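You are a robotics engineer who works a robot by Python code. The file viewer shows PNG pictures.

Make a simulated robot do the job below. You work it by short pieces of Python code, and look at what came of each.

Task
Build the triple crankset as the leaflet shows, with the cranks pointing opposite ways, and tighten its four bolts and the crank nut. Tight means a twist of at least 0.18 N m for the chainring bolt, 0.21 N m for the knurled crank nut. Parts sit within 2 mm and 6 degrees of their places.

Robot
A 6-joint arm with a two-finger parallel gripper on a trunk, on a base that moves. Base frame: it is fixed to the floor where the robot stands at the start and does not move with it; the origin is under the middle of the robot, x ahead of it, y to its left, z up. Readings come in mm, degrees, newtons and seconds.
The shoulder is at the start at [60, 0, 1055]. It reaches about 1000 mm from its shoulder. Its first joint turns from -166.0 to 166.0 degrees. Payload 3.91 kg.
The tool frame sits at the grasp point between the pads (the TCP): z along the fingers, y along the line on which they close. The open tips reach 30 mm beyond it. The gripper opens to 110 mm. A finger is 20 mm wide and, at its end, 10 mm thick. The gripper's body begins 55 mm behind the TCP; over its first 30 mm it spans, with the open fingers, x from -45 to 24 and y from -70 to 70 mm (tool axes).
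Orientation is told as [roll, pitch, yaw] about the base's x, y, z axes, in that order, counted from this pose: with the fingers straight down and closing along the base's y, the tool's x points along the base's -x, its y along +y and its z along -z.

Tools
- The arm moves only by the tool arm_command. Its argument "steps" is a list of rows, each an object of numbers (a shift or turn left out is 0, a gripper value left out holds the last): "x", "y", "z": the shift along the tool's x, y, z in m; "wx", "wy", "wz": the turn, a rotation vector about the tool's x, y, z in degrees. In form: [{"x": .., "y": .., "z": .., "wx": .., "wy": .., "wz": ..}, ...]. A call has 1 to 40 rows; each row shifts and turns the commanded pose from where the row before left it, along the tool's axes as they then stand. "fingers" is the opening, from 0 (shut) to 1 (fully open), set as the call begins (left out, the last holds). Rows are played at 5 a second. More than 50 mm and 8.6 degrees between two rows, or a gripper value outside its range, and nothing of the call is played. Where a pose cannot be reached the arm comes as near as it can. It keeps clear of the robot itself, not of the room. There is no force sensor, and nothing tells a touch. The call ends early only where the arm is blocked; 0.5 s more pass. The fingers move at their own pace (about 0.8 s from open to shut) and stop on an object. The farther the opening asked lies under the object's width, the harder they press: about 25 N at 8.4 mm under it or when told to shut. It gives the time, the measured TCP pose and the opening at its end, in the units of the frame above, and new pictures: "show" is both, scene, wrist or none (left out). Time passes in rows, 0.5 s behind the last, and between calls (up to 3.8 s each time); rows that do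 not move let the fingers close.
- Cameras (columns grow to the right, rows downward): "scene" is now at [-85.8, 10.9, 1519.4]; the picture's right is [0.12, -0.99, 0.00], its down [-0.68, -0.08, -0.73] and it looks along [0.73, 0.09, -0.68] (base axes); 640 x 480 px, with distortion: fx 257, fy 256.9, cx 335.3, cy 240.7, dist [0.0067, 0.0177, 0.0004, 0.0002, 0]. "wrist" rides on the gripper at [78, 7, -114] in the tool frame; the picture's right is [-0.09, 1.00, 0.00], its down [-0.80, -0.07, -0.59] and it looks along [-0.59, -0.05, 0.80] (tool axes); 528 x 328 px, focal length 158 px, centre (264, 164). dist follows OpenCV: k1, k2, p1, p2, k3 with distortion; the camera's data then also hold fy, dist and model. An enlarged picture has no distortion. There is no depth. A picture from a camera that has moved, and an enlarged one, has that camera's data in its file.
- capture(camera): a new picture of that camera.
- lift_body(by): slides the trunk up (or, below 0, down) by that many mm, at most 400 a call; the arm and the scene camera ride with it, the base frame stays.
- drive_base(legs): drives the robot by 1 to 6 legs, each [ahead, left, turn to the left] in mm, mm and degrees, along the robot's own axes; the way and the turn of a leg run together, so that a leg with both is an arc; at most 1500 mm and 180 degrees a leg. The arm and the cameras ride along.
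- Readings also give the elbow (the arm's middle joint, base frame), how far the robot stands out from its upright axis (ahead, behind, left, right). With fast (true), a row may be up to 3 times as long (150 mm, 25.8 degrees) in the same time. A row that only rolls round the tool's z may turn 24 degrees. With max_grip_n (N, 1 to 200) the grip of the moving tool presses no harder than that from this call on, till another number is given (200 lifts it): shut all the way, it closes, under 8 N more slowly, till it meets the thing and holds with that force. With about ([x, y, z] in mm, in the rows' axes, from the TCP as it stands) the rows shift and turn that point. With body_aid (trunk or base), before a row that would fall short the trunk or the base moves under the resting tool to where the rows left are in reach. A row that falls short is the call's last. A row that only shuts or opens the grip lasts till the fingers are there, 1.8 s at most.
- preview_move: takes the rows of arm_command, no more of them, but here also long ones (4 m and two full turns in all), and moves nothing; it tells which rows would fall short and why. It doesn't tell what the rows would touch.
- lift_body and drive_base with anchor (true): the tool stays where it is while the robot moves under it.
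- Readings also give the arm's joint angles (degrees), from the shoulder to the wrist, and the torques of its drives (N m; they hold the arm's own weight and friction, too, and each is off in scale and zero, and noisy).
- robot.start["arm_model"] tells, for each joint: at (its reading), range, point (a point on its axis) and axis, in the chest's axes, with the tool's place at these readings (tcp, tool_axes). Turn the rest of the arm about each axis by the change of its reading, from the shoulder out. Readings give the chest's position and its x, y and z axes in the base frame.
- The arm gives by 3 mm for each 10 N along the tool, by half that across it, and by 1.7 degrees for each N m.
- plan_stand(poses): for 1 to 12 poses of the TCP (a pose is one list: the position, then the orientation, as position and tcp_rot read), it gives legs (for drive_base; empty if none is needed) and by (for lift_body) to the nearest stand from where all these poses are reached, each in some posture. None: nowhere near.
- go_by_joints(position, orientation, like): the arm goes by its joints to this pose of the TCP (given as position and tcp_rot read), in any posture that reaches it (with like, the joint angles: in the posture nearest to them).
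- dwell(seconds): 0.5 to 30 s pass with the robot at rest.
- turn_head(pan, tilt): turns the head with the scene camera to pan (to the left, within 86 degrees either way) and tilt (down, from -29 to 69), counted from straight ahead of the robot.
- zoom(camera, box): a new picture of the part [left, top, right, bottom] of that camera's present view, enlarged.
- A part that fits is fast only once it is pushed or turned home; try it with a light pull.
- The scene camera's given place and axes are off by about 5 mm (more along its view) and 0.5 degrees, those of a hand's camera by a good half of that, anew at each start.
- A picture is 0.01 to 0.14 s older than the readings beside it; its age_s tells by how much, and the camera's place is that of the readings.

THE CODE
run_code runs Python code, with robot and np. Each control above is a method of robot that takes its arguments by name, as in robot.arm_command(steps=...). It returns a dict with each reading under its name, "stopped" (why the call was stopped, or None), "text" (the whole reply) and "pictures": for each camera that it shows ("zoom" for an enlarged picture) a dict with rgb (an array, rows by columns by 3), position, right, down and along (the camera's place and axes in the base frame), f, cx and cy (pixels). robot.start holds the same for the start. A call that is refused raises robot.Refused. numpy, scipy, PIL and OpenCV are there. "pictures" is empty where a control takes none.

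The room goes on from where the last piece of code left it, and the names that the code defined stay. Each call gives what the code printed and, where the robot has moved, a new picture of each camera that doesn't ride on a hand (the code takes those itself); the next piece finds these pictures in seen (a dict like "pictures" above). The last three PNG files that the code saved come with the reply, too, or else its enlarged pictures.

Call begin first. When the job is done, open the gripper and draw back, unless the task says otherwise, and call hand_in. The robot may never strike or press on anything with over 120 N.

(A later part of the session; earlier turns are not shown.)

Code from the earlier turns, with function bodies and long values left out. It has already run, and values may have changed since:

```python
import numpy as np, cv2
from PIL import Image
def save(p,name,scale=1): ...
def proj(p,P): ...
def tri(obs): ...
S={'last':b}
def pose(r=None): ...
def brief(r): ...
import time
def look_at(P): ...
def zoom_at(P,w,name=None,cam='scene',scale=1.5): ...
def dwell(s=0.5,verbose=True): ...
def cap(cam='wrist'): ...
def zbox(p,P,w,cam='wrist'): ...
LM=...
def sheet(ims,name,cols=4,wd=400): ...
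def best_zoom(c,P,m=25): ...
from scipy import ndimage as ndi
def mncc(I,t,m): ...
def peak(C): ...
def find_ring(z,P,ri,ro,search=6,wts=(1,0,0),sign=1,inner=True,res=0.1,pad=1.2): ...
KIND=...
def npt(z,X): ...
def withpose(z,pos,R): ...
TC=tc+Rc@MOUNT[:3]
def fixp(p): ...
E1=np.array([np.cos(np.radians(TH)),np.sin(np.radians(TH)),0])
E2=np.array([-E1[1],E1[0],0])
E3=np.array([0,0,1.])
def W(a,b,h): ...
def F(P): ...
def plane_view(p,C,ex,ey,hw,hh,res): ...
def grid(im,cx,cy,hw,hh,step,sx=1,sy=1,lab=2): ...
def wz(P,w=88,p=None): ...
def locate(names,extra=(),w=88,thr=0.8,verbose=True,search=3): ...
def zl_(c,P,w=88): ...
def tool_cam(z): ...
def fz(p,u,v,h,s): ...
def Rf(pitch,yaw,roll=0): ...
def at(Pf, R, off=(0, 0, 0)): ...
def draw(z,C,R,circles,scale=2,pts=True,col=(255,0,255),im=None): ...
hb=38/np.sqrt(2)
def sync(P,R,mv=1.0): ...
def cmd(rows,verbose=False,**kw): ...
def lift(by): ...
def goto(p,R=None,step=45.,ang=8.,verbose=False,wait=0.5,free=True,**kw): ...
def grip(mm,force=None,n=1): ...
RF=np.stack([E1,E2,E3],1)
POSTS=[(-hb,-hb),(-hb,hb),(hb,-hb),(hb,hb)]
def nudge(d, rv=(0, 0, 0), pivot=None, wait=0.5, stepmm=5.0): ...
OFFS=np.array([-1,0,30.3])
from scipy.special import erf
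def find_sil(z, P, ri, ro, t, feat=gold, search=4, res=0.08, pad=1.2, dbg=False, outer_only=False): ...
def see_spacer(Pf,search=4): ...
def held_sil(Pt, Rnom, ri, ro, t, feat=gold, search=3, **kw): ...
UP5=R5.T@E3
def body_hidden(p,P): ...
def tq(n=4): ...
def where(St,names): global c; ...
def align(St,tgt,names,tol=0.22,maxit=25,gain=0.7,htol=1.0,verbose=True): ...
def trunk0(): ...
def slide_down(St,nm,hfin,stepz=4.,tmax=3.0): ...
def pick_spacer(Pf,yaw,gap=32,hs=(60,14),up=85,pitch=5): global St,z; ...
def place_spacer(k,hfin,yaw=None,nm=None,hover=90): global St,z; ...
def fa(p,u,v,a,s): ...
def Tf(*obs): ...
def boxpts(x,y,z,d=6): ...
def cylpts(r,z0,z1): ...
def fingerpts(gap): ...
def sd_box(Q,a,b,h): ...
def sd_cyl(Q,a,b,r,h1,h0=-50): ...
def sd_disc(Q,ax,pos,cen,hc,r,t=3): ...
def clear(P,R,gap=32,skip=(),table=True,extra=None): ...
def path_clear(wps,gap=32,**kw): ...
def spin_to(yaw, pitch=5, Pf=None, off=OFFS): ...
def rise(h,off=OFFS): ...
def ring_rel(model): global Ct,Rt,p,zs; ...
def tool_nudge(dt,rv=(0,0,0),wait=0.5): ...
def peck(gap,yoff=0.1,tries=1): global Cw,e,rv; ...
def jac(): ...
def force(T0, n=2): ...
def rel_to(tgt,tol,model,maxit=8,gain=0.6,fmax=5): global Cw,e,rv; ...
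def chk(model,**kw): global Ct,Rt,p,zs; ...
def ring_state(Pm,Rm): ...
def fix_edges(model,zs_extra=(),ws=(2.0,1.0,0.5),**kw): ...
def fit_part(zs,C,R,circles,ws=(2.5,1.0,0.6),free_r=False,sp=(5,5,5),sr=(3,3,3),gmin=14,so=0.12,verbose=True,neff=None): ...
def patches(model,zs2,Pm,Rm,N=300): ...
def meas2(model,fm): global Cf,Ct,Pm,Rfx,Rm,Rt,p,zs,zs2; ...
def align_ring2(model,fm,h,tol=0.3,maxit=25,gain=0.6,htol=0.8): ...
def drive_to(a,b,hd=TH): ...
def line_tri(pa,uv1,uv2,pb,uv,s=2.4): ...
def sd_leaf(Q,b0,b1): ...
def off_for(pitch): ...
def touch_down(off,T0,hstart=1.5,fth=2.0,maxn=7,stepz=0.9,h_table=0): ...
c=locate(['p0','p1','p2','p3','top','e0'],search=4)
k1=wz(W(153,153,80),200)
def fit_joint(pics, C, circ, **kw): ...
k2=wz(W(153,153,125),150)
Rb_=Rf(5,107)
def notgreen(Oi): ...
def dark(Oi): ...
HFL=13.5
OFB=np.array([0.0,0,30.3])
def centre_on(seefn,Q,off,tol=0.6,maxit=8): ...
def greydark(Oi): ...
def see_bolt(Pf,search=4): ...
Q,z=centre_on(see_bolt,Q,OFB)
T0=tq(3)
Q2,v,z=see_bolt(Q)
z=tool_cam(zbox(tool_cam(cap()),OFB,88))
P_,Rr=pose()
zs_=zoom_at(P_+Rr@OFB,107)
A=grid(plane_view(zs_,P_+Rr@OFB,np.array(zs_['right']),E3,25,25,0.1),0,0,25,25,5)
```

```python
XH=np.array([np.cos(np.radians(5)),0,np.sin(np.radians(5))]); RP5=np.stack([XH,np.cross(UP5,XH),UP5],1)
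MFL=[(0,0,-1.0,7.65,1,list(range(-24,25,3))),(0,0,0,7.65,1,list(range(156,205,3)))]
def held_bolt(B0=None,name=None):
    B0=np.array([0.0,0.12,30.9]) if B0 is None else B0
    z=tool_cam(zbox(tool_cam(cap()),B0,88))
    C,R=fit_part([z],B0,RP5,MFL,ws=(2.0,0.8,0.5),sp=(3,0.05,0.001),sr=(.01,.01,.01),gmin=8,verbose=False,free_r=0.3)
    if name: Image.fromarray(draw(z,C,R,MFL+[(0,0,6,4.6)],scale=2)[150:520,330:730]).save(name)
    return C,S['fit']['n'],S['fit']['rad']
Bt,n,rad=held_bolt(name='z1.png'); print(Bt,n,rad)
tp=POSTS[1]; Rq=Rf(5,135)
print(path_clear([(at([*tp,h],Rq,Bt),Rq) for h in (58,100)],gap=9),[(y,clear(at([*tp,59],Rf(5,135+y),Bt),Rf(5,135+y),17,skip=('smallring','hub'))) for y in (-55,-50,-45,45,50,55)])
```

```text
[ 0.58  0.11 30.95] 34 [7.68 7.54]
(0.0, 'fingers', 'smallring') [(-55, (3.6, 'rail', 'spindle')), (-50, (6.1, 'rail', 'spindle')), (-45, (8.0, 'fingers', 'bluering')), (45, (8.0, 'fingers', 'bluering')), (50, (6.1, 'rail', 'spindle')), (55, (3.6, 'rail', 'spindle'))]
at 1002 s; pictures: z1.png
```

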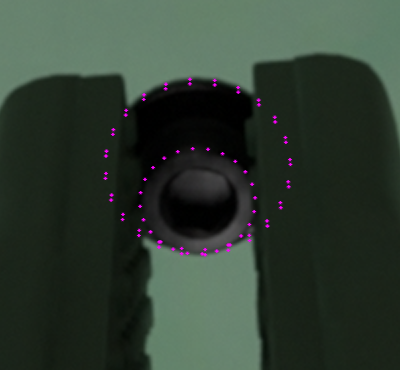

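```python
def align(St,tgt,names,tol=0.3,maxit=25,gain=0.55,htol=1.2,verbose=True,fmax=6):
    tgt=np.array(tgt,float); log=[]; T0=tq(2)
    for it in range(maxit):
        e=where(St,names)-tgt; log.append(round(float(np.hypot(*e[:2])),2))
        if log[-1]<tol+0.01*max(0,it-10) and abs(e[2])<htol:
            if verbose: print('aligned',e,len(log),list(c['obs']))
            return True
        if it and np.linalg.norm(force(T0,1))>fmax: print('CONTACT in align',e); return False
        g=0.9 if it==0 and log[-1]>1.5 else gain
        nudge([-g*e[0],-g*e[1],-0.5*e[2]])
    print('NOT aligned',e,log); return False
def over_post(k,yaw,Bt,h=76):
    tp=POSTS[k]; R=Rf(5,yaw); goto(at([*tp,200],R,Bt),R); goto(at([*tp,h],R,Bt),R,step=20)
rise(210,Bt); spin_to(178,Pf=[-hb,hb,205],off=Bt); over_post(1,178,Bt); print(brief(S['last']))
nm=['p0','p2','p3','top','e0']; q=where(Bt,nm); print(q,list(c['obs']),c['sd']); nm=[n for n in nm if n in c['obs']]
Bt,n,rad=held_bolt(Bt); print(Bt,n,rad)
ok=align(Bt,[*tp,72],nm,tol=0.35)
T0=tq(3)
if ok:
    for k in range(10):
        lift(-1.3); dwell(0.5,False); q=where(Bt,nm); f=force(T0); print(q,f)
        if f[2]>2: break
save(c['full'],'w.png',1.5)
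```

```text
t=1013.3 p=[481.8, 325.1, 956.9] rpy=[-0.1, 4.9, -172.7] gap=9.0 q=[-45.0, 32.2, 0.0, 102.8, -5.3, 41.6, -129.2] stop=None
[-27.07  27.39  75.72] ['p2', 'p3', 'top'] [0.16 0.14 0.17 0.05 0.05 0.05]
[ 0.28  0.1  30.92] 31 [7.38 7.31]
aligned [ 0.06 -0.19  0.74] 3 ['p2', 'p3']
[-27.03  27.09  72.18] [-0.02  0.32 -0.5 ]
[-26.66  26.55  70.5 ] [-0.07  0.15  0.08]
[-26.93  26.86  68.78] [-0.14  0.25 -0.45]
[-26.95  27.    67.96] [-0.06  0.27 -0.32]
[-26.76  26.88  66.17] [-0.23  0.33  0.01]
[-26.46  26.68  65.17] [-0.25  0.34 -0.19]
[-26.61  26.91  64.09] [-0.1  -0.27 -0.57]
[-26.65  26.88  64.01] [ 0.59 -0.94  3.9 ]
at 1028 s; pictures: scene, w.png
```

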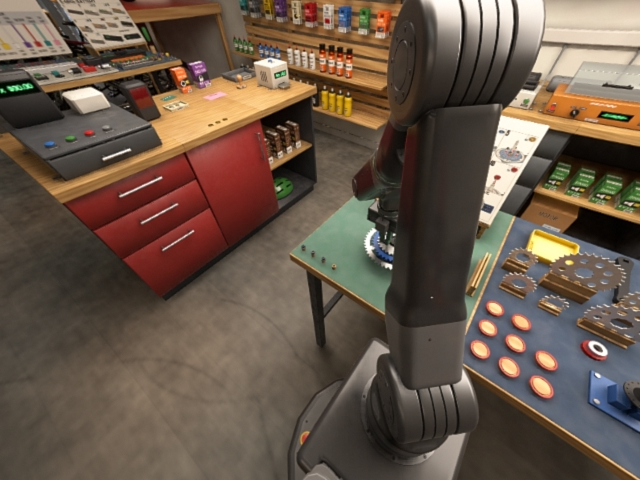

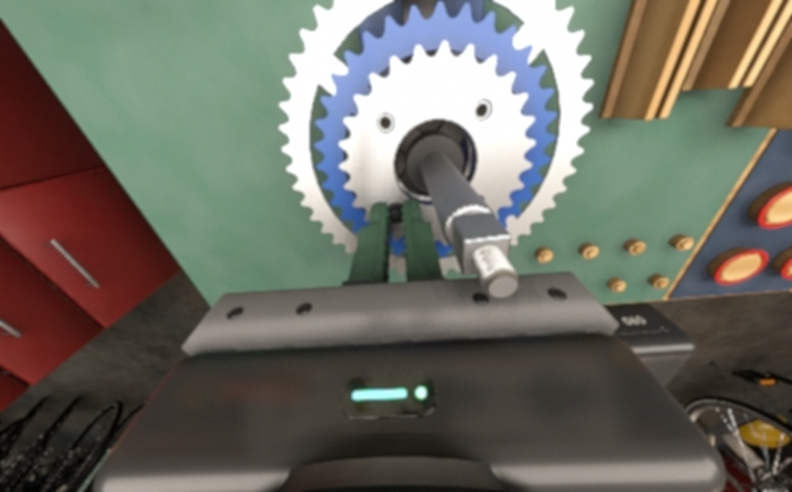

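```python
def twist(deg,about,dz=0.,up=UP5,per=8.0,wait=0.5,**kw):
    n=int(np.ceil(abs(deg)/per)); w=up*deg/n; t=up*dz/n/1000
    rows=[dict(x=float(t[0]),y=float(t[1]),z=float(t[2]),wx=float(w[0]),wy=float(w[1]),wz=float(w[2]))]*n
    for i in range(0,n,40):
        r=cmd(rows[i:i+40],about=[float(v) for v in about],**kw)
        if S['bad']: raise RuntimeError('twist fell short')
    if wait: dwell(wait,False)
def yaw_now():
    x=RF.T@S['cmd'][1][:,1]; return np.degrees(np.arctan2(-x[0],x[1]))
NM1=['p0','p2','p3','top','e0']
for k in range(3):
    twist(-30,Bt,dz=-0.15); q=where(Bt,NM1); T=tq(2); print(round(yaw_now()),q,list(c['obs']),force(T0),'t7 %.2f'%T[6])
lift(2.5); dwell(0.5,False); print('pull',where(Bt,NM1),force(T0),held_bolt(Bt,'z1.png'))
```

```text
148 [-26.72  26.76  64.15] ['p0', 'p2', 'p3'] [ 1.42 -0.87  0.94] t7 -0.10
118 [-26.81  26.72  63.68] ['p0', 'p2', 'p3', 'top', 'e0'] [-0.31 -2.05  0.7 ] t7 -0.03
88 [-26.89  26.73  63.66] ['p0', 'p2', 'top', 'e0'] [-2.6  -3.47  2.04] t7 -0.01
pull [-26.9   26.77  63.66] [-2.34 -2.67 -5.66] (array([ 0.88,  0.12, 30.98]), 30, array([7.61, 7.63]))
at 1036 s; pictures: scene, z1.png
```

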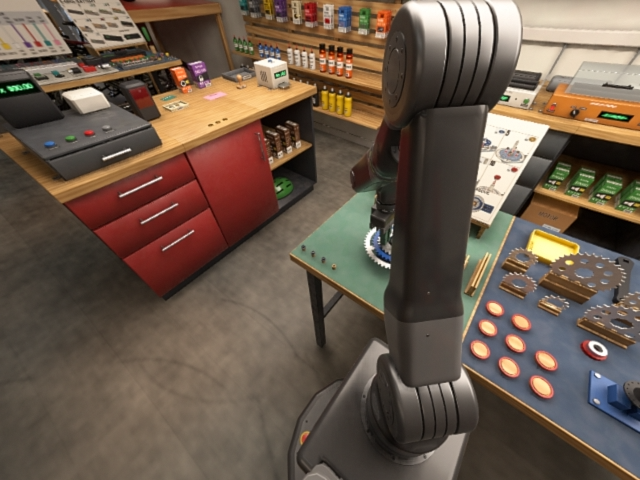

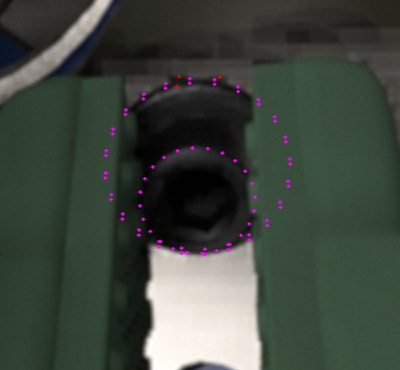

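```python
def bolt_height(k,h0,nm):
    global c,z
    tp=POSTS[k]; c=locate(nm,verbose=False,search=3); z=zl_(c,W(*tp,h0))
    X,v=find_sil(z,W(*tp,h0-0.5),0,7.7,1.0,feat=greydark,search=2.5,outer_only=True,pad=0.9)
    o=c['pose'][0]; d=X-o; u=d[:2]/np.linalg.norm(d[:2]); t=((W(*tp,0)-o)[:2]@u)/np.linalg.norm(d[:2])
    return F(o+d*t)[2]+0.5,v
BT=np.array([0.5,0.12,30.9]); HB={}
def run_in(k,y_hi,y_lo,nm,h,nmax=8,pitch=1.0,t7max=0.09,lift_=1.2):
    tp=POSTS[k]; out=[]; done=False
    for i in range(nmax):
        grip(18)
        hm,v=bolt_height(k,h,nm)
        if len(c['obs'])>=2: sync(c['P'],c['R'],mv=1.0)
        if v>0.7 and len(c['obs'])>=2 and abs(hm-h)<1.5: h=0.5*h+0.5*hm
        R=Rf(5,y_hi); goto(at([*tp,h+lift_],Rf(5,y_lo),BT),Rf(5,y_lo),wait=0)
        twist(y_hi-y_lo,BT); sync(*pose(),mv=3.0)
        t70=tq(3)[6]; g=grip(0,200)
        if not 7.5<g<10.5: raise RuntimeError('odd grip %s'%g)
        dh=(y_hi-y_lo)/360*pitch; twist(y_lo-y_hi,BT,dz=-dh,wait=0); T=tq(3); h-=dh
        out.append('%.1f(%.2f) t7 %.2f'%(hm,v,T[6]-t70))
        if abs(T[6]-t70)>t7max: done=True; break
    print(k,'|'.join(out),'h',round(h,2)); HB[k]=h
    return done
lift(-1.3)
done=run_in(1,183,87,NM1,63.66,nmax=6)
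grip(18); print(bolt_height(1,HB[1],NM1)); save(z,'z1.png',1.5)
```

```text
1 61.8(0.57) t7 -0.04|61.4(0.62) t7 -0.03|61.2(0.62) t7 0.00|61.0(0.63) t7 -0.02|60.7(0.62) t7 -0.01|60.4(0.62) t7 0.00 h 62.06
(np.float64(60.084837257843674), 0.587730884552002)
at 1100 s; pictures: scene, z1.png
```

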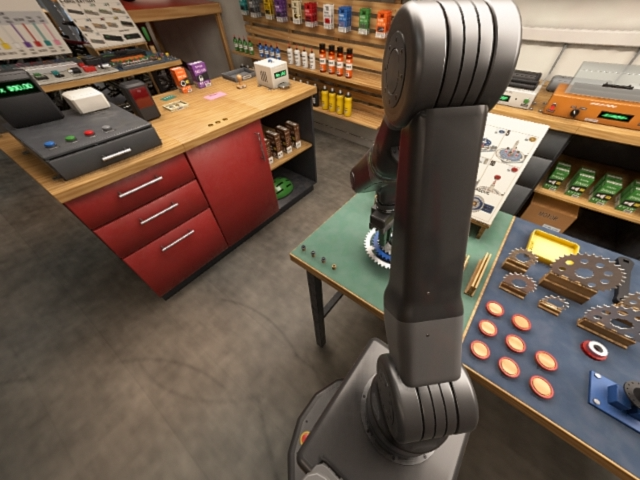

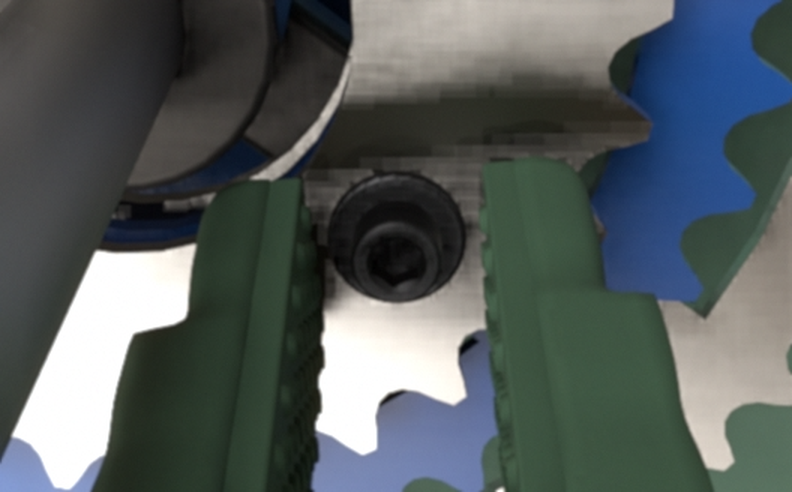

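```python
t=time.time()
done=run_in(1,183,87,NM1,HB[1],nmax=17); print(done,time.time()-t)
grip(18); print(bolt_height(1,HB[1],NM1)); save(z,'z1.png',1.5)
```

```text
1 60.1(0.60) t7 -0.02|60.1(0.61) t7 -0.02|59.5(0.60) t7 -0.01|59.5(0.63) t7 -0.06|58.9(0.62) t7 -0.05|58.9(0.62) t7 0.00|58.7(0.60) t7 -0.05|58.3(0.61) t7 -0.08|58.2(0.59) t7 0.01|58.2(0.59) t7 0.02|58.2(0.60) t7 0.05|58.2(0.57) t7 0.08|58.4(0.60) t7 0.00|58.2(0.61) t7 0.04|58.3(0.61) t7 0.01|58.2(0.62) t7 0.02|58.3(0.61) t7 0.01 h 57.53
False 343.11434507369995
(np.float64(58.2536681581895), 0.6087579131126404)
at 1280 s; pictures: scene, z1.png
```

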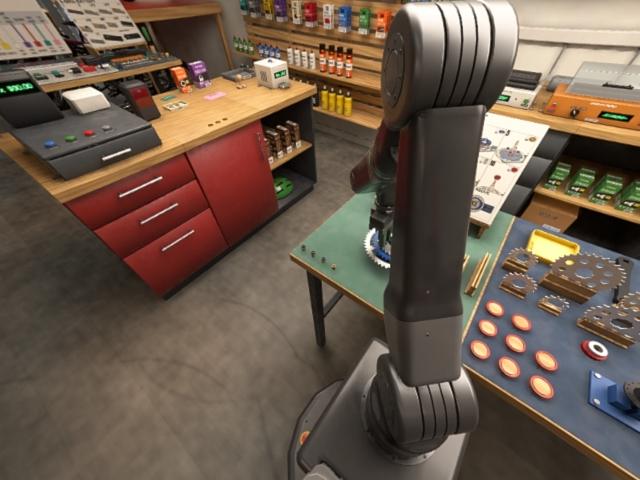

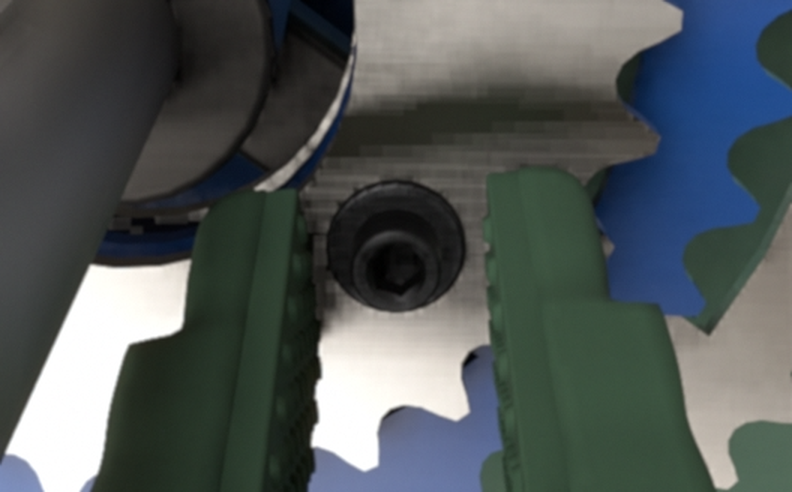

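```python
EDGE={'t':(3.0,-1,0.85),'e':(6.9,1,0.7),'b':(7.72,1,0.55)}
def edge_lm(z,P,kind,w0=2.2):
    r,side,need=EDGE[kind]; circ=[(0,0,0,r,side,list(range(0,360,8)))]
    try: C,_=fit_part([z],P,RF,circ,ws=(min(w0,r*0.7),1.0,0.5),sp=(3,3,1e-3),sr=(1e-3,)*3,gmin=10,verbose=False,free_r=0.15 if kind=='b' else 0.05,so=0.15 if kind=='b' else 0.1)
    except Exception: return P,0
    return C,S['fit']['n']/45/need*0.8
def detect(c,names,search=6,thr=0.8,pose_=None):
    out={}
    cc=c if pose_ is None else dict(zs=[withpose(z,*pose_) for z in c['zs']])
    for k in names:
        z=best_zoom(cc,LM[k])
        if z is None: continue
        v=0
        if k[0] in KIND: X,v=find_ring(z,np.array(LM[k],float),search=search,**KIND[k[0]])
        if v<=thr and k[0] in EDGE: X,v=edge_lm(z,np.array(LM[k],float),k[0])
        if v>thr: out[k]=(npt(z,X),v)
    return out
for k in range(4): LM['b%d'%k]=W(*POSTS[k],58.0)
lift(8); rise(100,BT); trunk0()
c=locate(['p0','p2','p3','top','e0']); z=zl_(c,LM['b1']); X,v=edge_lm(z,LM['b1'],'b'); print('b1',F(X),v,S['fit']['rad'])
z=zl_(c,LM['top']); X,v=edge_lm(z,LM['top'],'t'); print('top',F(X),v)
BOLTS=[(-165,118.3),(-165,160.5),(-165,202.7),(-165,244.9)]
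BT=np.array([0.0,0.12,32.6]); HFL=13.5
def centre_on(seefn,Q,off,tol=0.7,maxit=10):
    for it in range(maxit):
        Q,v,z=seefn(Q); P_,Rr=pose(); e=Q-F(P_+Rr@off)
        if np.hypot(*e[:2])<tol+0.05*it: break
        g=0.8 if it==0 else 0.4
        nudge([g*e[0],g*e[1],0])
    print('centred',e,'score %.2f'%v,it); return Q,z
def pick_bolt(i,yaw):
    global Bt
    R=Rf(5,yaw); b=BOLTS[i]
    goto(at([*b,45],R,OFB),R,step=25,fingers=22/110); goto(at([*b,26],R,OFB),R,step=10)
    Q,v,z=see_bolt([*b,HFL],6); print('bolt',Q,v)
    if v<0.6: save(z,'z1.png',1.5); raise RuntimeError('bolt not seen')
    goto(at([Q[0],Q[1],23.5],R,OFB),R,step=5); Q,z=centre_on(see_bolt,Q,OFB); grip(13)
    T0=tq(3); touch_down(OFB,T0,hstart=HFL+4.0,maxn=8)
    print('grip',grip(0,10),grip(0,200),force(T0)); lift(4); lift(14); dwell(0.5,False)
    goto(at([Q[0]+5,Q[1],90],R,OFB),R,step=15); trunk0()
    Bt,n,rad=held_bolt(BT,'z1.png'); print('held',Bt,n,rad,S['last']['finger_gap'])
rise(205,BT); spin_to(90,Pf=[-165,160,205]); pick_bolt(1,90)
```

```text
loc ['p0', 'p2', 'top', 'e0'] corr [-0.15  1.    0.73 -0.02  0.01  0.11] sd [0.1  0.15 0.17] maxres 0.8 TCP F [-28.42  30.66 131.24] rpy [ 0.1   4.89 96.19]
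b1 [-26.84  27.    58.  ] 1.4545454545454546 [7.72]
top [ -0.    -0.09 169.3 ] 0.8993464052287582
bolt [-164.92  160.62   13.5 ] 0.893082320690155
centred [  0.29   0.28 -11.82] score 0.87 7
touch at 15.8 [ 0.92 -0.7   3.47]
grip 9.4 9.0 [0.31 0.61 3.92]
held [-0.11  0.11 32.59] 31 [7.71 7.7 ] 9.0
at 1313 s; pictures: scene, z1.png
```

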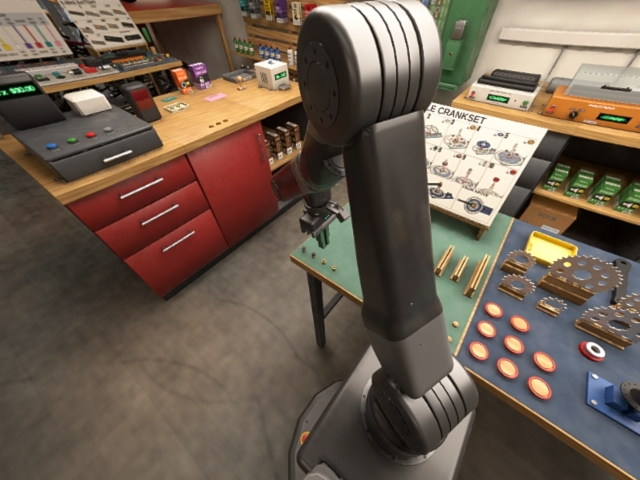

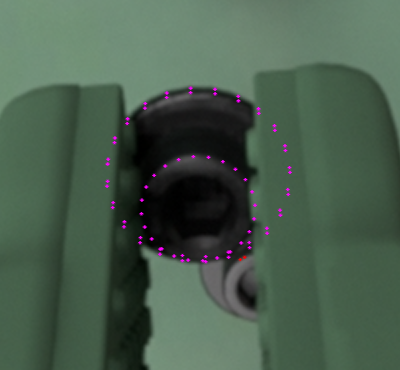

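```python
def bolt_height(k,h0,nm):
    global c,z
    tp=POSTS[k]; c=locate(nm,verbose=False,search=3); z=zl_(c,W(*tp,h0))
    X,v=edge_lm(z,W(*tp,h0-0.5),'b',w0=1.6)
    o=c['pose'][0]; d=X-o; u=d[:2]/np.linalg.norm(d[:2]); t=((W(*tp,0)-o)[:2]@u)/np.linalg.norm(d[:2])
    return F(o+d*t)[2]+0.5,v
def run_in(k,y_hi,y_lo,nm,h,deg,every=2):
    tp=POSTS[k]; out=[]; n=int(np.ceil(deg/(y_hi-y_lo)))
    for i in range(n):
        grip(18)
        if i%every==0:
            hm,v=bolt_height(k,h,nm); out.append('%.1f'%hm if v>0.8 else '?')
            if len(c['obs'])>=2: sync(c['P'],c['R'],mv=1.0)
        goto(at([*tp,h],Rf(5,y_lo),BT),Rf(5,y_lo),wait=0)
        twist(y_hi-y_lo,BT); sync(*pose(),mv=3.0)
        g=grip(0,200)
        if not 7.5<g<10.5: raise RuntimeError('odd grip %s'%g)
        dh=min((y_hi-y_lo)/360,max(0,h-58.4)); twist(y_lo-y_hi,BT,dz=-dh,wait=0); h-=dh
    grip(18); hm,v=bolt_height(k,h,nm); print(k,' '.join(out),'final %.1f (%.2f)'%(hm,v),'reckoned',round(h,2)); HB[k]=h; save(z,'z1.png',1.2)
def insert_bolt(k,y_hi,y_lo,nm):
    global Bt
    tp=POSTS[k]; over_post(k,y_hi,Bt,74)
    q=where(Bt,nm); print(q,list(c['obs']),c['sd'][:3]); nm2=[n for n in nm if n in c['obs']]
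    if len(nm2)<2: save(c['full'],'w.png',1.5); raise RuntimeError('landmarks')
    if not align(Bt,[*tp,69.5],nm2,tol=0.33): raise RuntimeError('align')
    T0=tq(3)
    for i in range(10):
        lift(-1.5 if i<4 else -1.0); dwell(0.5,False); f=force(T0)
        if f[2]>2: break
    q=where(Bt,nm2); print('stop at',q,f)
    if not 61.3<q[2]<63.3: raise RuntimeError('unexpected stop height')
    twist(y_lo-y_hi,Bt,dz=-(y_hi-y_lo)/360-0.2); q1=where(Bt,nm); T1=tq(3)
    lift(2.5); dwell(0.5,False); q2=where(Bt,nm); f=force(T1); print('after turn',q1,'pull',q2,f); lift(-1.6)
    return q2[2]-q1[2]<0.6,q1[2]
rise(205,Bt); spin_to(90,Pf=[hb,hb+20,205],off=Bt)
NM3=['p0','p2','b1','top','e0']
ok,h=insert_bolt(3,90,-3,NM3); print(ok,h)
if ok: run_in(3,93,-3,NM3,h,1560)
```

```text
[26.44 27.66 74.49] ['p0', 'p2', 'top', 'e0'] [0.14 0.14 0.13]
aligned [ 0.01 -0.18  0.6 ] 5 ['p0', 'p2', 'top', 'e0']
stop at [26.7  26.91 62.02] [2.07 0.97 2.7 ]
after turn [26.81 26.9  62.07] pull [26.84 26.9  62.09] [ 0.25  0.69 -7.02]
True 62.071492463153504
3 62.0 61.7 61.1 60.5 59.9 58.8 59.0 58.6 58.6 final 58.4 (1.39) reckoned 58.4
at 1496 s; pictures: scene, z1.png
```

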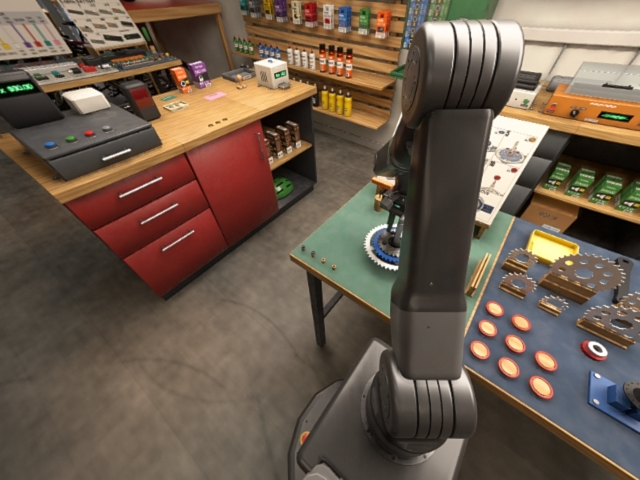

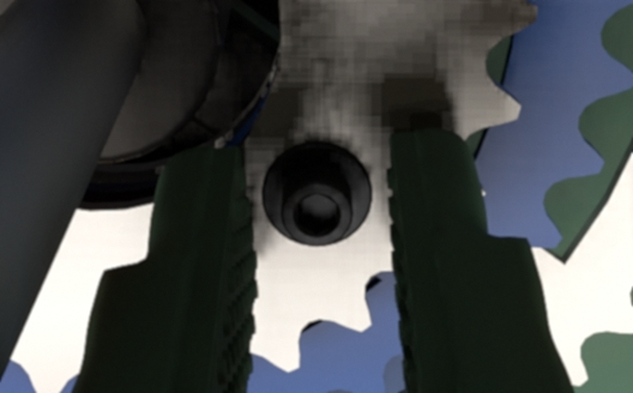

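```python
lift(8); rise(205,BT); trunk0(); spin_to(90,Pf=[-165,202,205]); pick_bolt(2,90)
rise(205,Bt); spin_to(0,Pf=[hb,-hb,205],off=Bt)
NM2=['p0','b1','b3','top','e0']
ok,h=insert_bolt(2,0,-93,NM2); print(ok,h)
if ok: run_in(2,3,-93,NM2,h,1560)
```

```text
bolt [-164.38  202.99   13.5 ] 0.8783941864967346
centred [ 0.33  0.28 -9.82] score 0.87 6
touch at 16.1 [0.1  0.48 2.02]
grip 9.4 9.0 [0.34 0.49 1.94]
held [-0.38  0.11 32.57] 34 [7.72 7.67] 9.0
[ 28.73 -25.03  72.28] ['p0', 'b1', 'top'] [0.15 0.14 0.18]
aligned [-0.12 -0.3   0.  ] 9 ['p0', 'b1', 'top']
stop at [ 26.85 -26.8   62.61] [ 0.02 -0.67  4.67]
after turn [ 26.83 -26.85  61.98] pull [ 26.82 -26.85  62.  ] [ 1.09 -0.06 -5.17]
True 61.984559693188544
2 62.1 61.5 60.9 60.4 60.0 59.4 58.8 58.5 58.6 final 58.6 (1.45) reckoned 58.4
at 1719 s; pictures: scene, z1.png
```

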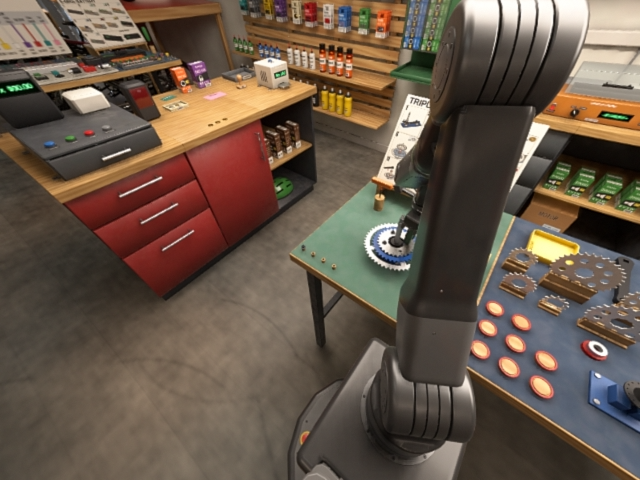

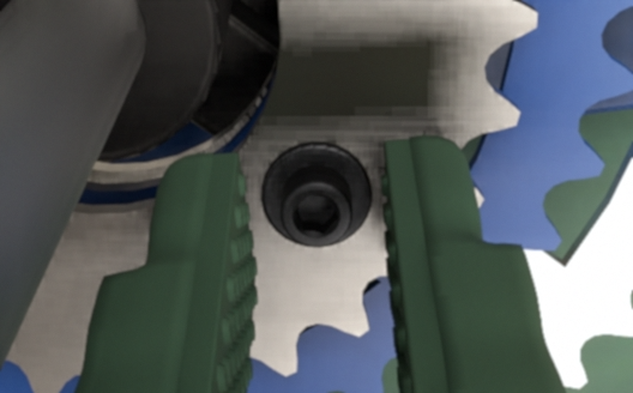

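```python
def run_in_hi(k,y_hi,y_lo,nm,h,deg,every=4):
    tp=POSTS[k]; out=[]; n=int(np.ceil(deg/(y_hi-y_lo)))
    for i in range(n+1):
        grip(18)
        goto(at([*tp,h],Rf(5,y_lo),BT),Rf(5,y_lo),wait=0)
        twist(y_hi-y_lo,BT); sync(*pose(),mv=3.0)
        if i%every==0 or i==n:
            hm,v=bolt_height(k,h,nm); out.append('%.1f'%hm if v>0.8 else '?')
            if len(c['obs'])>=2: sync(c['P'],c['R'],mv=1.0)
        if i==n: break
        g=grip(0,200)
        if not 7.5<g<10.5: raise RuntimeError('odd grip %s'%g)
        dh=min((y_hi-y_lo)/360,max(0,h-58.4)); twist(y_lo-y_hi,BT,dz=-dh,wait=0); h-=dh
    print(k,' '.join(out),'reckoned',round(h,2)); HB[k]=h; save(z,'z1.png',1.2)
lift(8); rise(205,BT); trunk0(); spin_to(90,Pf=[-165,240,205]); pick_bolt(3,90)
rise(205,Bt); spin_to(-87,Pf=[-hb,-hb,205],off=Bt); print(brief(S['last']))
NM0=['b1','b2','b3','top','e0']
ok,h=insert_bolt(0,-86,-131,NM0); print(ok,h,brief(S['last']))
if ok: run_in_hi(0,-86,-131,NM0,h,1620)
```

```text
bolt [-164.91  246.2    13.5 ] 0.903089165687561
centred [  0.4    0.34 -10.32] score 0.89 2
touch at 16.2 [0.4  0.26 3.76]
grip 9.2 8.8 [-1.33 -0.85  4.58]
held [ 0.08  0.1  32.61] 34 [7.74 7.65] 8.8
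t=1758.7 p=[495.5, 267.3, 1085.3] rpy=[0.1, 5.2, -77.3] gap=8.8 q=[-34.6, 17.2, 0.0, 95.8, 4.9, 64.2, 119.2] stop=None
[-28.56 -28.94  74.39] ['b1', 'b3', 'top', 'e0'] [0.11 0.14 0.16]
aligned [ 0.15 -0.05 -0.52] 10 ['b1', 'b3', 'top', 'e0']
stop at [-26.87 -27.14  62.27] [ 0.84 -0.57  4.21]
after turn [-27.07 -27.07  61.88] pull [-27.05 -27.11  62.14] [ 0.08 -0.63 -4.9 ]
True 61.875153571110445 t=1784.7 p=[492.2, 269.1, 943.9] rpy=[0.1, 5.2, -121.7] gap=8.8 q=[-36.8, 29.8, 0.0, 107.2, 1.6, 37.9, 166.5] stop=None
Traceback (most recent call last):
  File "code107", line 20, in <module>
    if ok: run_in_hi(0,-86,-131,NM0,h,1620)
           ~~~~~~~~~^^^^^^^^^^^^^^^^^^^^^^^
  File "code107", line 13, in run_in_hi
    if not 7.5<g<10.5: raise RuntimeError('odd grip %s'%g)
                       ^^^^^^^^^^^^^^^^^^^^^^^^^^^^^^^^^^^
RuntimeError: odd grip 14.0
at 1790 s; pictures: scene, z1.png
```

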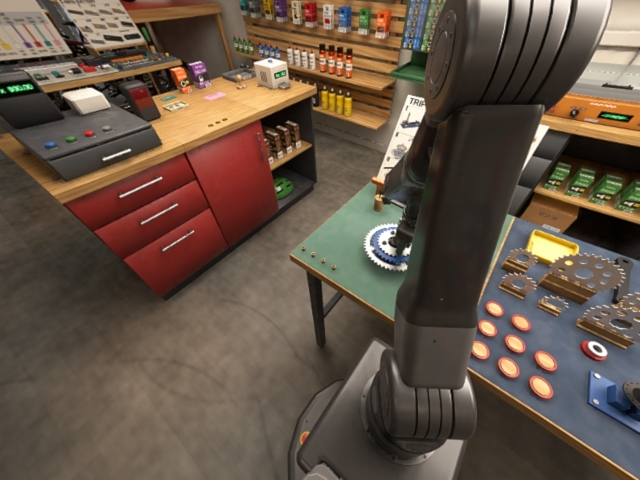

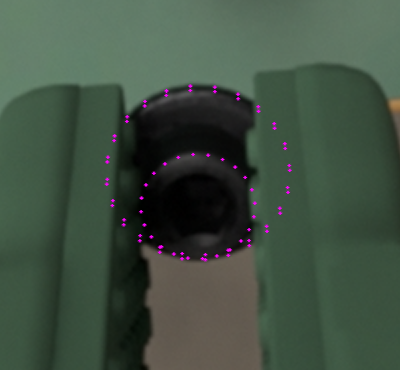

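```python
grip(18); twist(-45,BT); BT=np.array([0.0,0.12,33.4]); 
def run_in_hi(k,y_hi,y_lo,nm,h,deg,every=4):
    tp=POSTS[k]; out=[]; n=int(np.ceil(deg/(y_hi-y_lo)))
    for i in range(n+1):
        grip(18)
        goto(at([*tp,h],Rf(5,y_lo),BT),Rf(5,y_lo),wait=0)
        twist(y_hi-y_lo,BT); sync(*pose(),mv=3.0)
        if i%every==0 or i==n:
            hm,v=bolt_height(k,h,nm); out.append('%.1f'%hm if v>0.8 else '?')
            if len(c['obs'])>=2: sync(c['P'],c['R'],mv=1.0)
        if i==n: break
        g=grip(0,200)
        if not 7.5<g<15.5: raise RuntimeError('odd grip %s'%g)
        if g>11: out.append('F')
        dh=min((y_hi-y_lo)/360,max(0,h-58.4)); twist(y_lo-y_hi,BT,dz=-dh,wait=0); h-=dh
    print(k,' '.join(out),'reckoned',round(h,2)); HB[k]=h; save(z,'z1.png',1.2)
run_in_hi(0,-86,-131,NM0,62.1,1620)
```

```text
0 62.2 61.7 61.3 60.8 60.3 59.7 59.3 58.8 58.6 58.6 reckoned 58.4
at 2039 s; pictures: scene, z1.png
```

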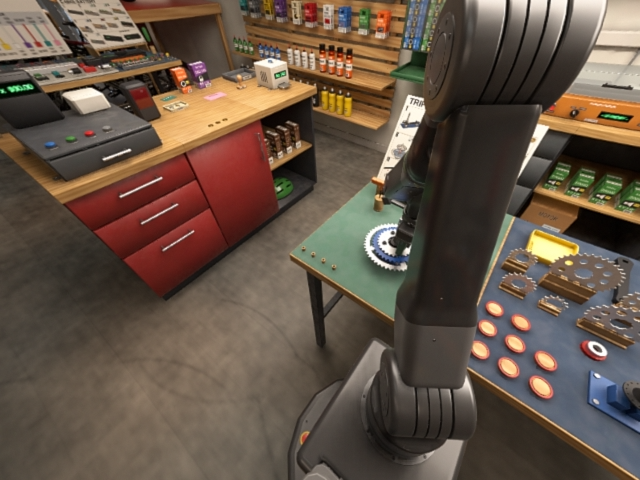

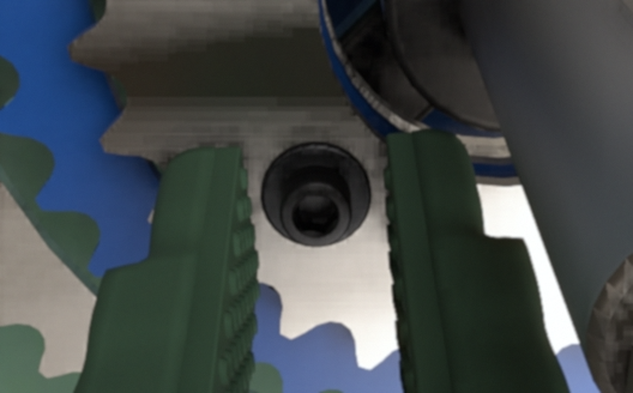

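```python
lift(8); rise(210,BT); trunk0()
HH=64.6
def socket_pics():
    out={}
    for yaw,ks in ((-90,(0,2)),(90,(1,3))):
        rise(215); spin_to(yaw,Pf=[0,np.sign(yaw)*15,215]); R=Rf(40,yaw); Pq=at([0,np.sign(yaw)*8,85],R,OFFS)
        assert clear(Pq,R,110)[0]>8
        goto(Pq+[0,0,120],R,fingers=1.0); goto(Pq,R,step=20)
        cc=locate(['b0','b1','b2','b3','top','e0'])
        for k in ks: out[k]=zl_(cc,W(*POSTS[k],HH))
        goto(Pq+[0,0,130],R,step=25)
    return out
SK=socket_pics()
def enh(im): return (255*np.clip(im/130.,0,1)**0.6).astype(np.uint8)
sheet([enh(plane_view(SK[k],W(*POSTS[k],HH),-E2,E1,7,7,0.04)) for k in range(4)],'s.png',4,350)
```

```text
loc ['b0', 'b1', 'b2', 'b3', 'top', 'e0'] corr [ 0.   -1.11  0.05 -0.1   0.    0.01] sd [0.13 0.17 0.15] maxres 0.9 TCP F [ -0.25 -28.82 108.72] rpy [ -0.21  40.02 -80.71]
loc ['b0', 'b1', 'b2', 'b3', 'top', 'e0'] corr [ 0.02  1.2   1.2   0.06 -0.04  0.07] sd [0.12 0.16 0.16] maxres 1.0 TCP F [  0.8   28.12 106.7 ] rpy [-0.15 39.73 99.16]
at 2066 s; pictures: scene, s.png
```

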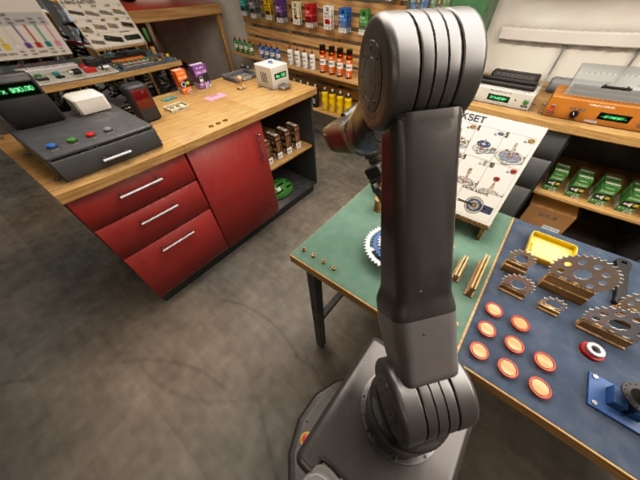

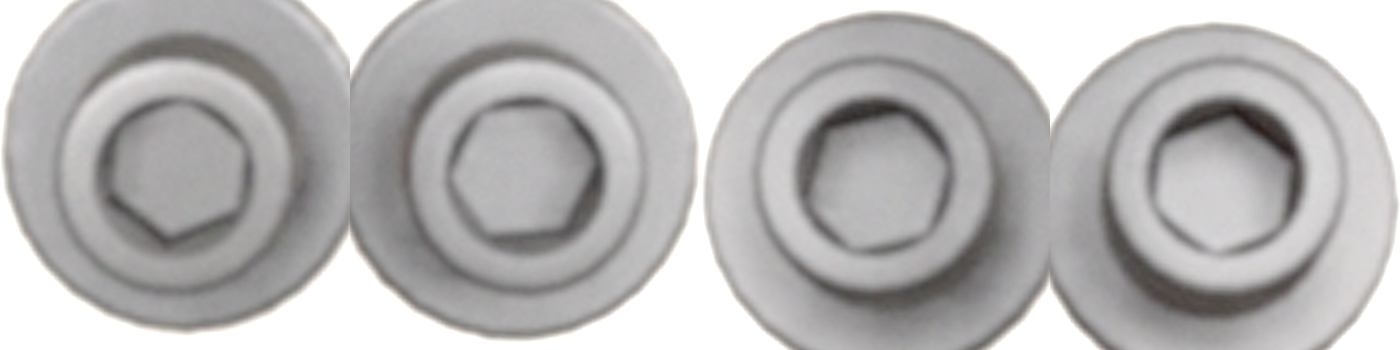

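```python
def hex_angle(z,k):
    res=0.04; im=plane_view(z,W(*POSTS[k],HH-1.0),-E2,E1,5,5,res).astype(np.float32).mean(-1); N=im.shape[0]
    I=ndi.gaussian_filter(im,2)-ndi.gaussian_filter(im,7); best=(1e9,)
    t=np.linspace(0,1,14)[:,None]
    for ang in np.arange(0,60,1.0):
        a=np.radians(ang+60*np.arange(7)); V=np.stack([np.cos(a),np.sin(a)],1)
        U=np.vstack([V[i]*(1-t)+V[i+1]*t for i in range(6)])
        for r in (2.75,2.85,2.95):
            for da in np.arange(-.5,.51,.1):
                for db in np.arange(-.5,.51,.1):
                    s=I[np.round(N/2-(U[:,0]*r+da)/res).astype(int),np.round(N/2-(U[:,1]*r+db)/res).astype(int)].mean()
                    if s<best[0]: best=(s,ang,r,da,db)
    return best
HEX={k:hex_angle(SK[k],k) for k in range(4)}; print({k:np.round(v,2) for k,v in HEX.items()})
# key: handle along b, fingers close along a, camera on the right-hand side
KEY=np.array([165,154.5,116.]); RK=Rf(-15,90); UPK=RK.T@E3; OFK=np.array([0,0,19.])
print(path_clear([(at([*KEY[:2],h],RK,OFK),RK) for h in (116,230)],gap=36,skip=('key',)))
spin_to(90,Pf=[60,130,240]); goto(at([*KEY[:2],200],RK,OFK),RK,fingers=36/110); goto(at([*KEY[:2],150],RK,OFK),RK,step=15,verbose=True)
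ck=fixp(cap()); k3=wz(W(*KEY[:2],100),130,ck); save(k3,'z1.png',2)
```

```text
{0: array([-7.6 , 52.  ,  2.95,  0.1 , -0.  ]), 1: array([-6.07, 36.  ,  2.95,  0.1 ,  0.1 ]), 2: array([-5.84, 45.  ,  2.95, -0.1 , -0.1 ]), 3: array([-8.15, 51.  ,  2.95, -0.2 , -0.  ])}
(58.5, 'rail', 'leaflet')
t=2072.3 p=[653.4, 478.6, 1016.7] rpy=[-0.1, -14.8, 99.5] gap=36.2 q=[-35.8, 49.6, 0.0, 55.1, 13.0, 67.0, -58.7] stop=None
at 2072 s; pictures: scene, z1.png
```

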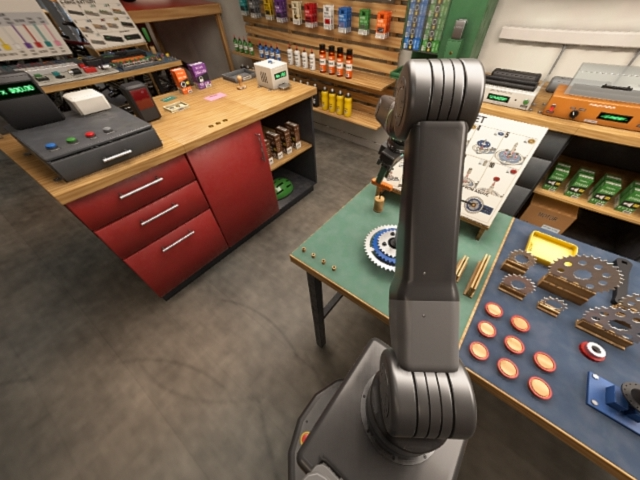

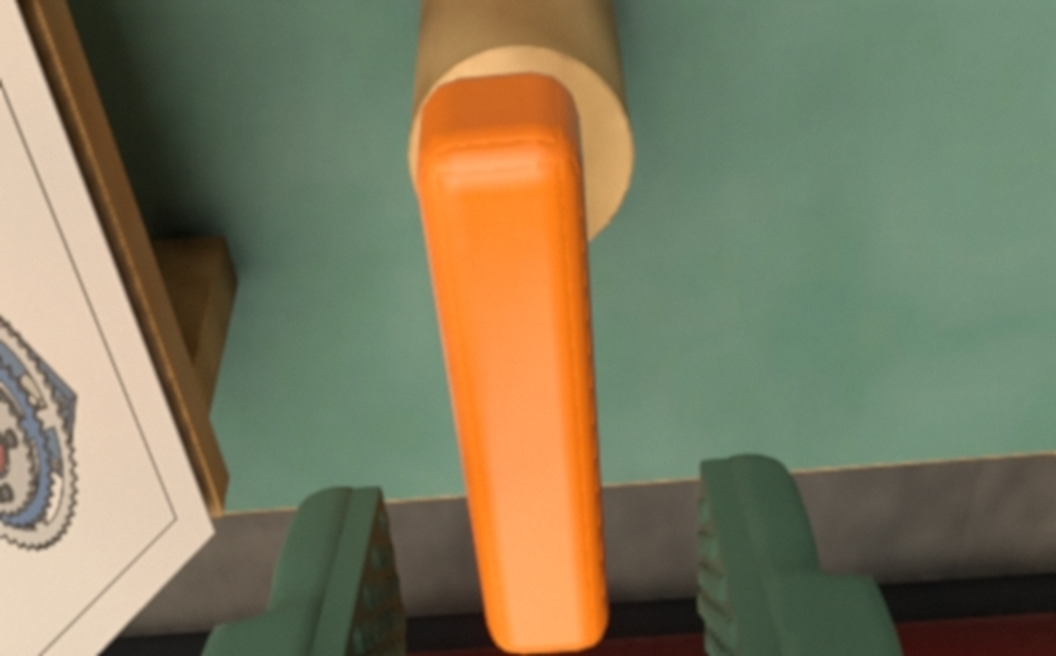

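```python
obs=[]
for zz_,angs in ((k3,range(170,350,4)),(k2,range(110,250,4)),(k1,range(100,260,4))):
    C_,_=fit_part([zz_],W(165,154.3,53),RF,[(0,0,0,18,-1,list(angs))],ws=(4,2,1),sp=(5,5,.001),sr=(.001,)*3,verbose=False,gmin=8); obs.append((zz_,*proj(zz_,C_)[0])); print(F(C_),S['fit']['n'])
X,e=tri(obs); print('holder top',F(X),e); HOLD=F(X)
print('near end',fz(k3,500,150,122,2),'far end',fz(k3,550,652,122,2),'sides',fz(k3,455,400,122,2),fz(k3,594,400,122,2))
KEY=np.array([HOLD[0],HOLD[1],115.])
goto(at([*KEY[:2],130],RK,OFK),RK,step=10); T0=tq(2); goto(at(KEY,RK,OFK),RK,step=5); print(force(T0))
k4=wz(W(*KEY[:2],100),130); save(k4,'z1.png',1.5)
```

```text
[165.48 155.54  53.  ] 38
[165.45 153.81  53.  ] 34
[167.7  152.94  53.  ] 25
holder top [165.24 153.85  54.43] [0.842418917193916, 0.042480854219083465, 0.8329651224377587]
near end [165.07 117.71 122.  ] far end [165.53 196.95 122.  ] sides [173.88 148.99 122.  ] [156.7  150.57 122.  ]
[ 0.07 -0.08 -0.49]
at 2076 s; pictures: scene, z1.png
```

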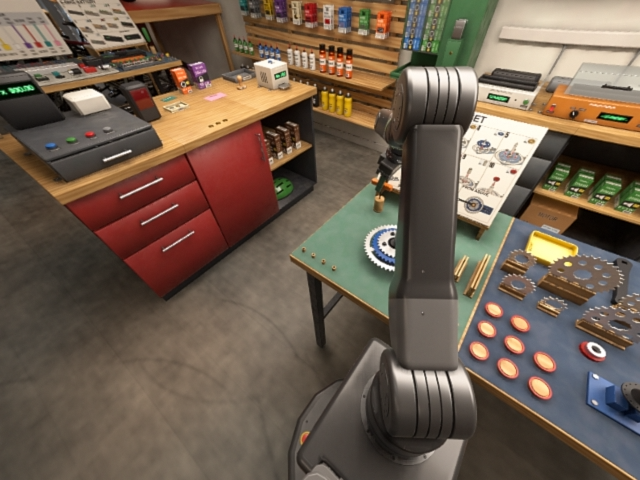

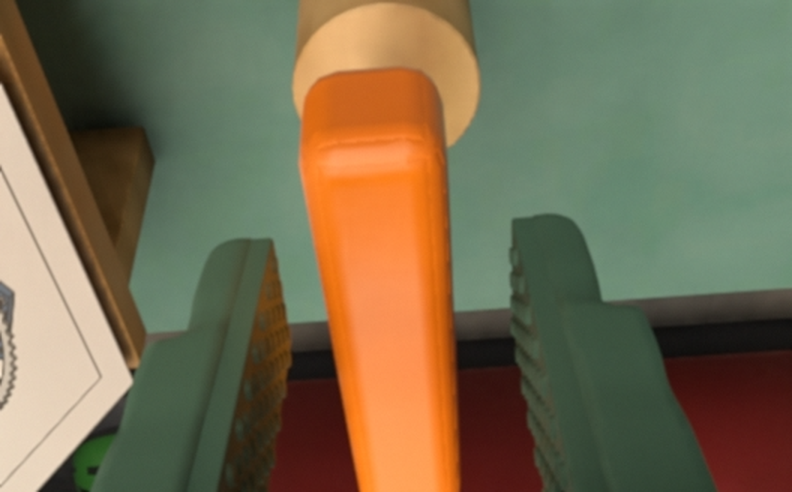

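```python
print(grip(0,10),force(T0),grip(0,200),force(T0))
KEYPOSE=(S['cmd'][0].copy(),S['cmd'][1].copy()); KEYREAD=pose()
# holder top centre in the tool frame while the key stands home
ph=tool_cam(cap()); XK=np.cross([0,1,0],UPK); XK*=np.sign(XK[0]); RPK=np.stack([XK,np.cross(UPK,XK),UPK],1)
Hc0=OFK+UPK*(54.4-115); zh=tool_cam(zbox(ph,Hc0,88))
Hc,_=fit_part([zh],Hc0,RPK,[(0,0,0,18,-1,list(range(-100,101,4)))],ws=(3,1.5,0.7),sp=(4,4,.001),sr=(.001,)*3,gmin=8); print('holder top in tool',Hc,'in key frame',RPK.T@(Hc-OFK))
lift(10); dwell(0.5,False); print(force(T0)); lift(25); dwell(0.5,False); print(force(T0)); lift(30); dwell(0.5,False); print(force(T0),S['last']['finger_gap'])
ph=tool_cam(cap()); zk=tool_cam(zbox(ph,OFK+UPK*(-108),88)); save(zk,'z1.png',2)
```

```text
17.4 [-0.15 -0.33  0.57] 17.3 [1.84 0.43 0.  ]
fit n 51 inl 44 rms 0.06 dx [ 0.82  0.57 -0.   -0.    0.   -0.  ] sd [0.03 0.03 0.   0.   0.   0.  ] 
holder top in tool [16.48 -0.57 77.32] in key frame [  0.82   0.57 -60.6 ]
[ 0.14 -0.09 -0.88]
[ 0.67 -0.04 -0.98]
[ 0.18 -0.1  -0.92] 17.3
at 2085 s; pictures: scene, z1.png
```

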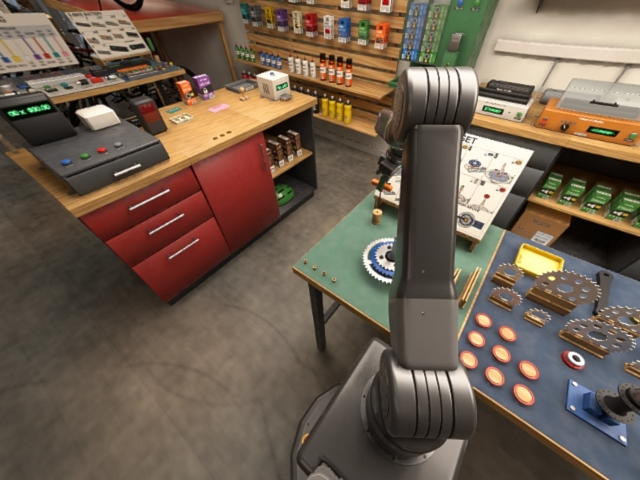

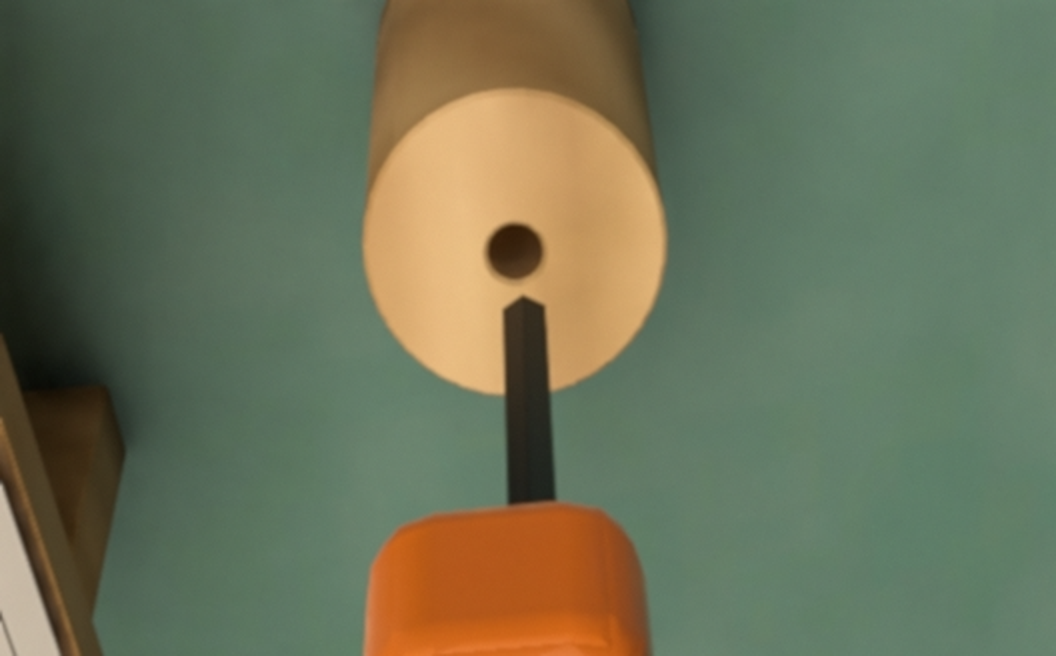

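```python
def key_tip(L):
    # tip centre (tool frame) if the tip lies L below the grasp point
    ph=tool_cam(cap()); z=tool_cam(zbox(ph,OFK-UPK*L,88)); P0=OFK-UPK*L; res=0.05
    im=plane_view(z,P0,RPK[:,1],RPK[:,0],7,7,res).astype(np.float32).mean(-1); N=im.shape[0]
    ii,jj=np.mgrid[0:N,0:N]; Y=(jj-N/2)*res; X=(N/2-ii)*res
    cam=RPK.T@(TC-P0); sl=cam[1]/cam[0]
    # dark shaft: hexagon at the tip swept away from the camera
    n=int(4.6/res); x,y=np.mgrid[n:-n-1:-1,-n:n+1]*res; yy=y-sl*np.minimum(x,0)
    sd=np.maximum(np.abs(yy)-2.5,x*0.866+np.abs(y)*0.5-2.5)
    t=(0.5*(1+erf(-sd/0.3))).astype(np.float32); m=((np.abs(sd)<1.0)&(x>-3)).astype(np.float32)
    I=-(im-im.mean()); i,j,v=peak(mncc(I.astype(np.float32),t,m)); i+=n; j+=n
    return P0+RPK@np.array([(N/2-i)*res,(j-N/2)*res,0]),v,z
for L_ in (106,108,110,112): Kt,v,_=key_tip(L_); print(L_,RPK.T@(Kt-OFK),round(v,2))
Kt,v,_=key_tip(109)
nudge([0,0,45],stepmm=15); trunk0()
def kgo(Pf,yaw,step=25,**kw): R=Rf(-15,yaw); return goto(at(Pf,R,Kt),R,step=step,**kw)
kgo([60,150,120],90); kgo([-48,90,120],90); kgo([-48,0,120],90); kgo([-48,0,65],90,step=12)
NMK=['b0','b1','b2','b3','top','e0']; q=where(Kt,NMK); print(q,list(c['obs']),c['sd']); save(c['full'],'w.png',1.5)
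T0=tq(3); lift(-(q[2]-60.5))
for i in range(8):
    lift(-0.9); dwell(0.5,False); f=force(T0)
    if f[2]>1.5: break
q=where(Kt,NMK); print(q,f)
```

```text
106 [   1.84    0.21 -106.  ] 0.98
108 [   0.84    0.28 -108.  ] 0.98
110 [  -0.13    0.34 -110.  ] 0.98
112 [  -1.11    0.39 -112.  ] 0.99
[-47.11   0.45  63.72] ['b0', 'b1', 'b2', 'top', 'e0'] [0.14 0.23 0.19 0.05 0.03 0.03]
[-47.45   0.35  58.44] [-0.58  0.9   4.34]
at 2104 s; pictures: scene, w.png
```

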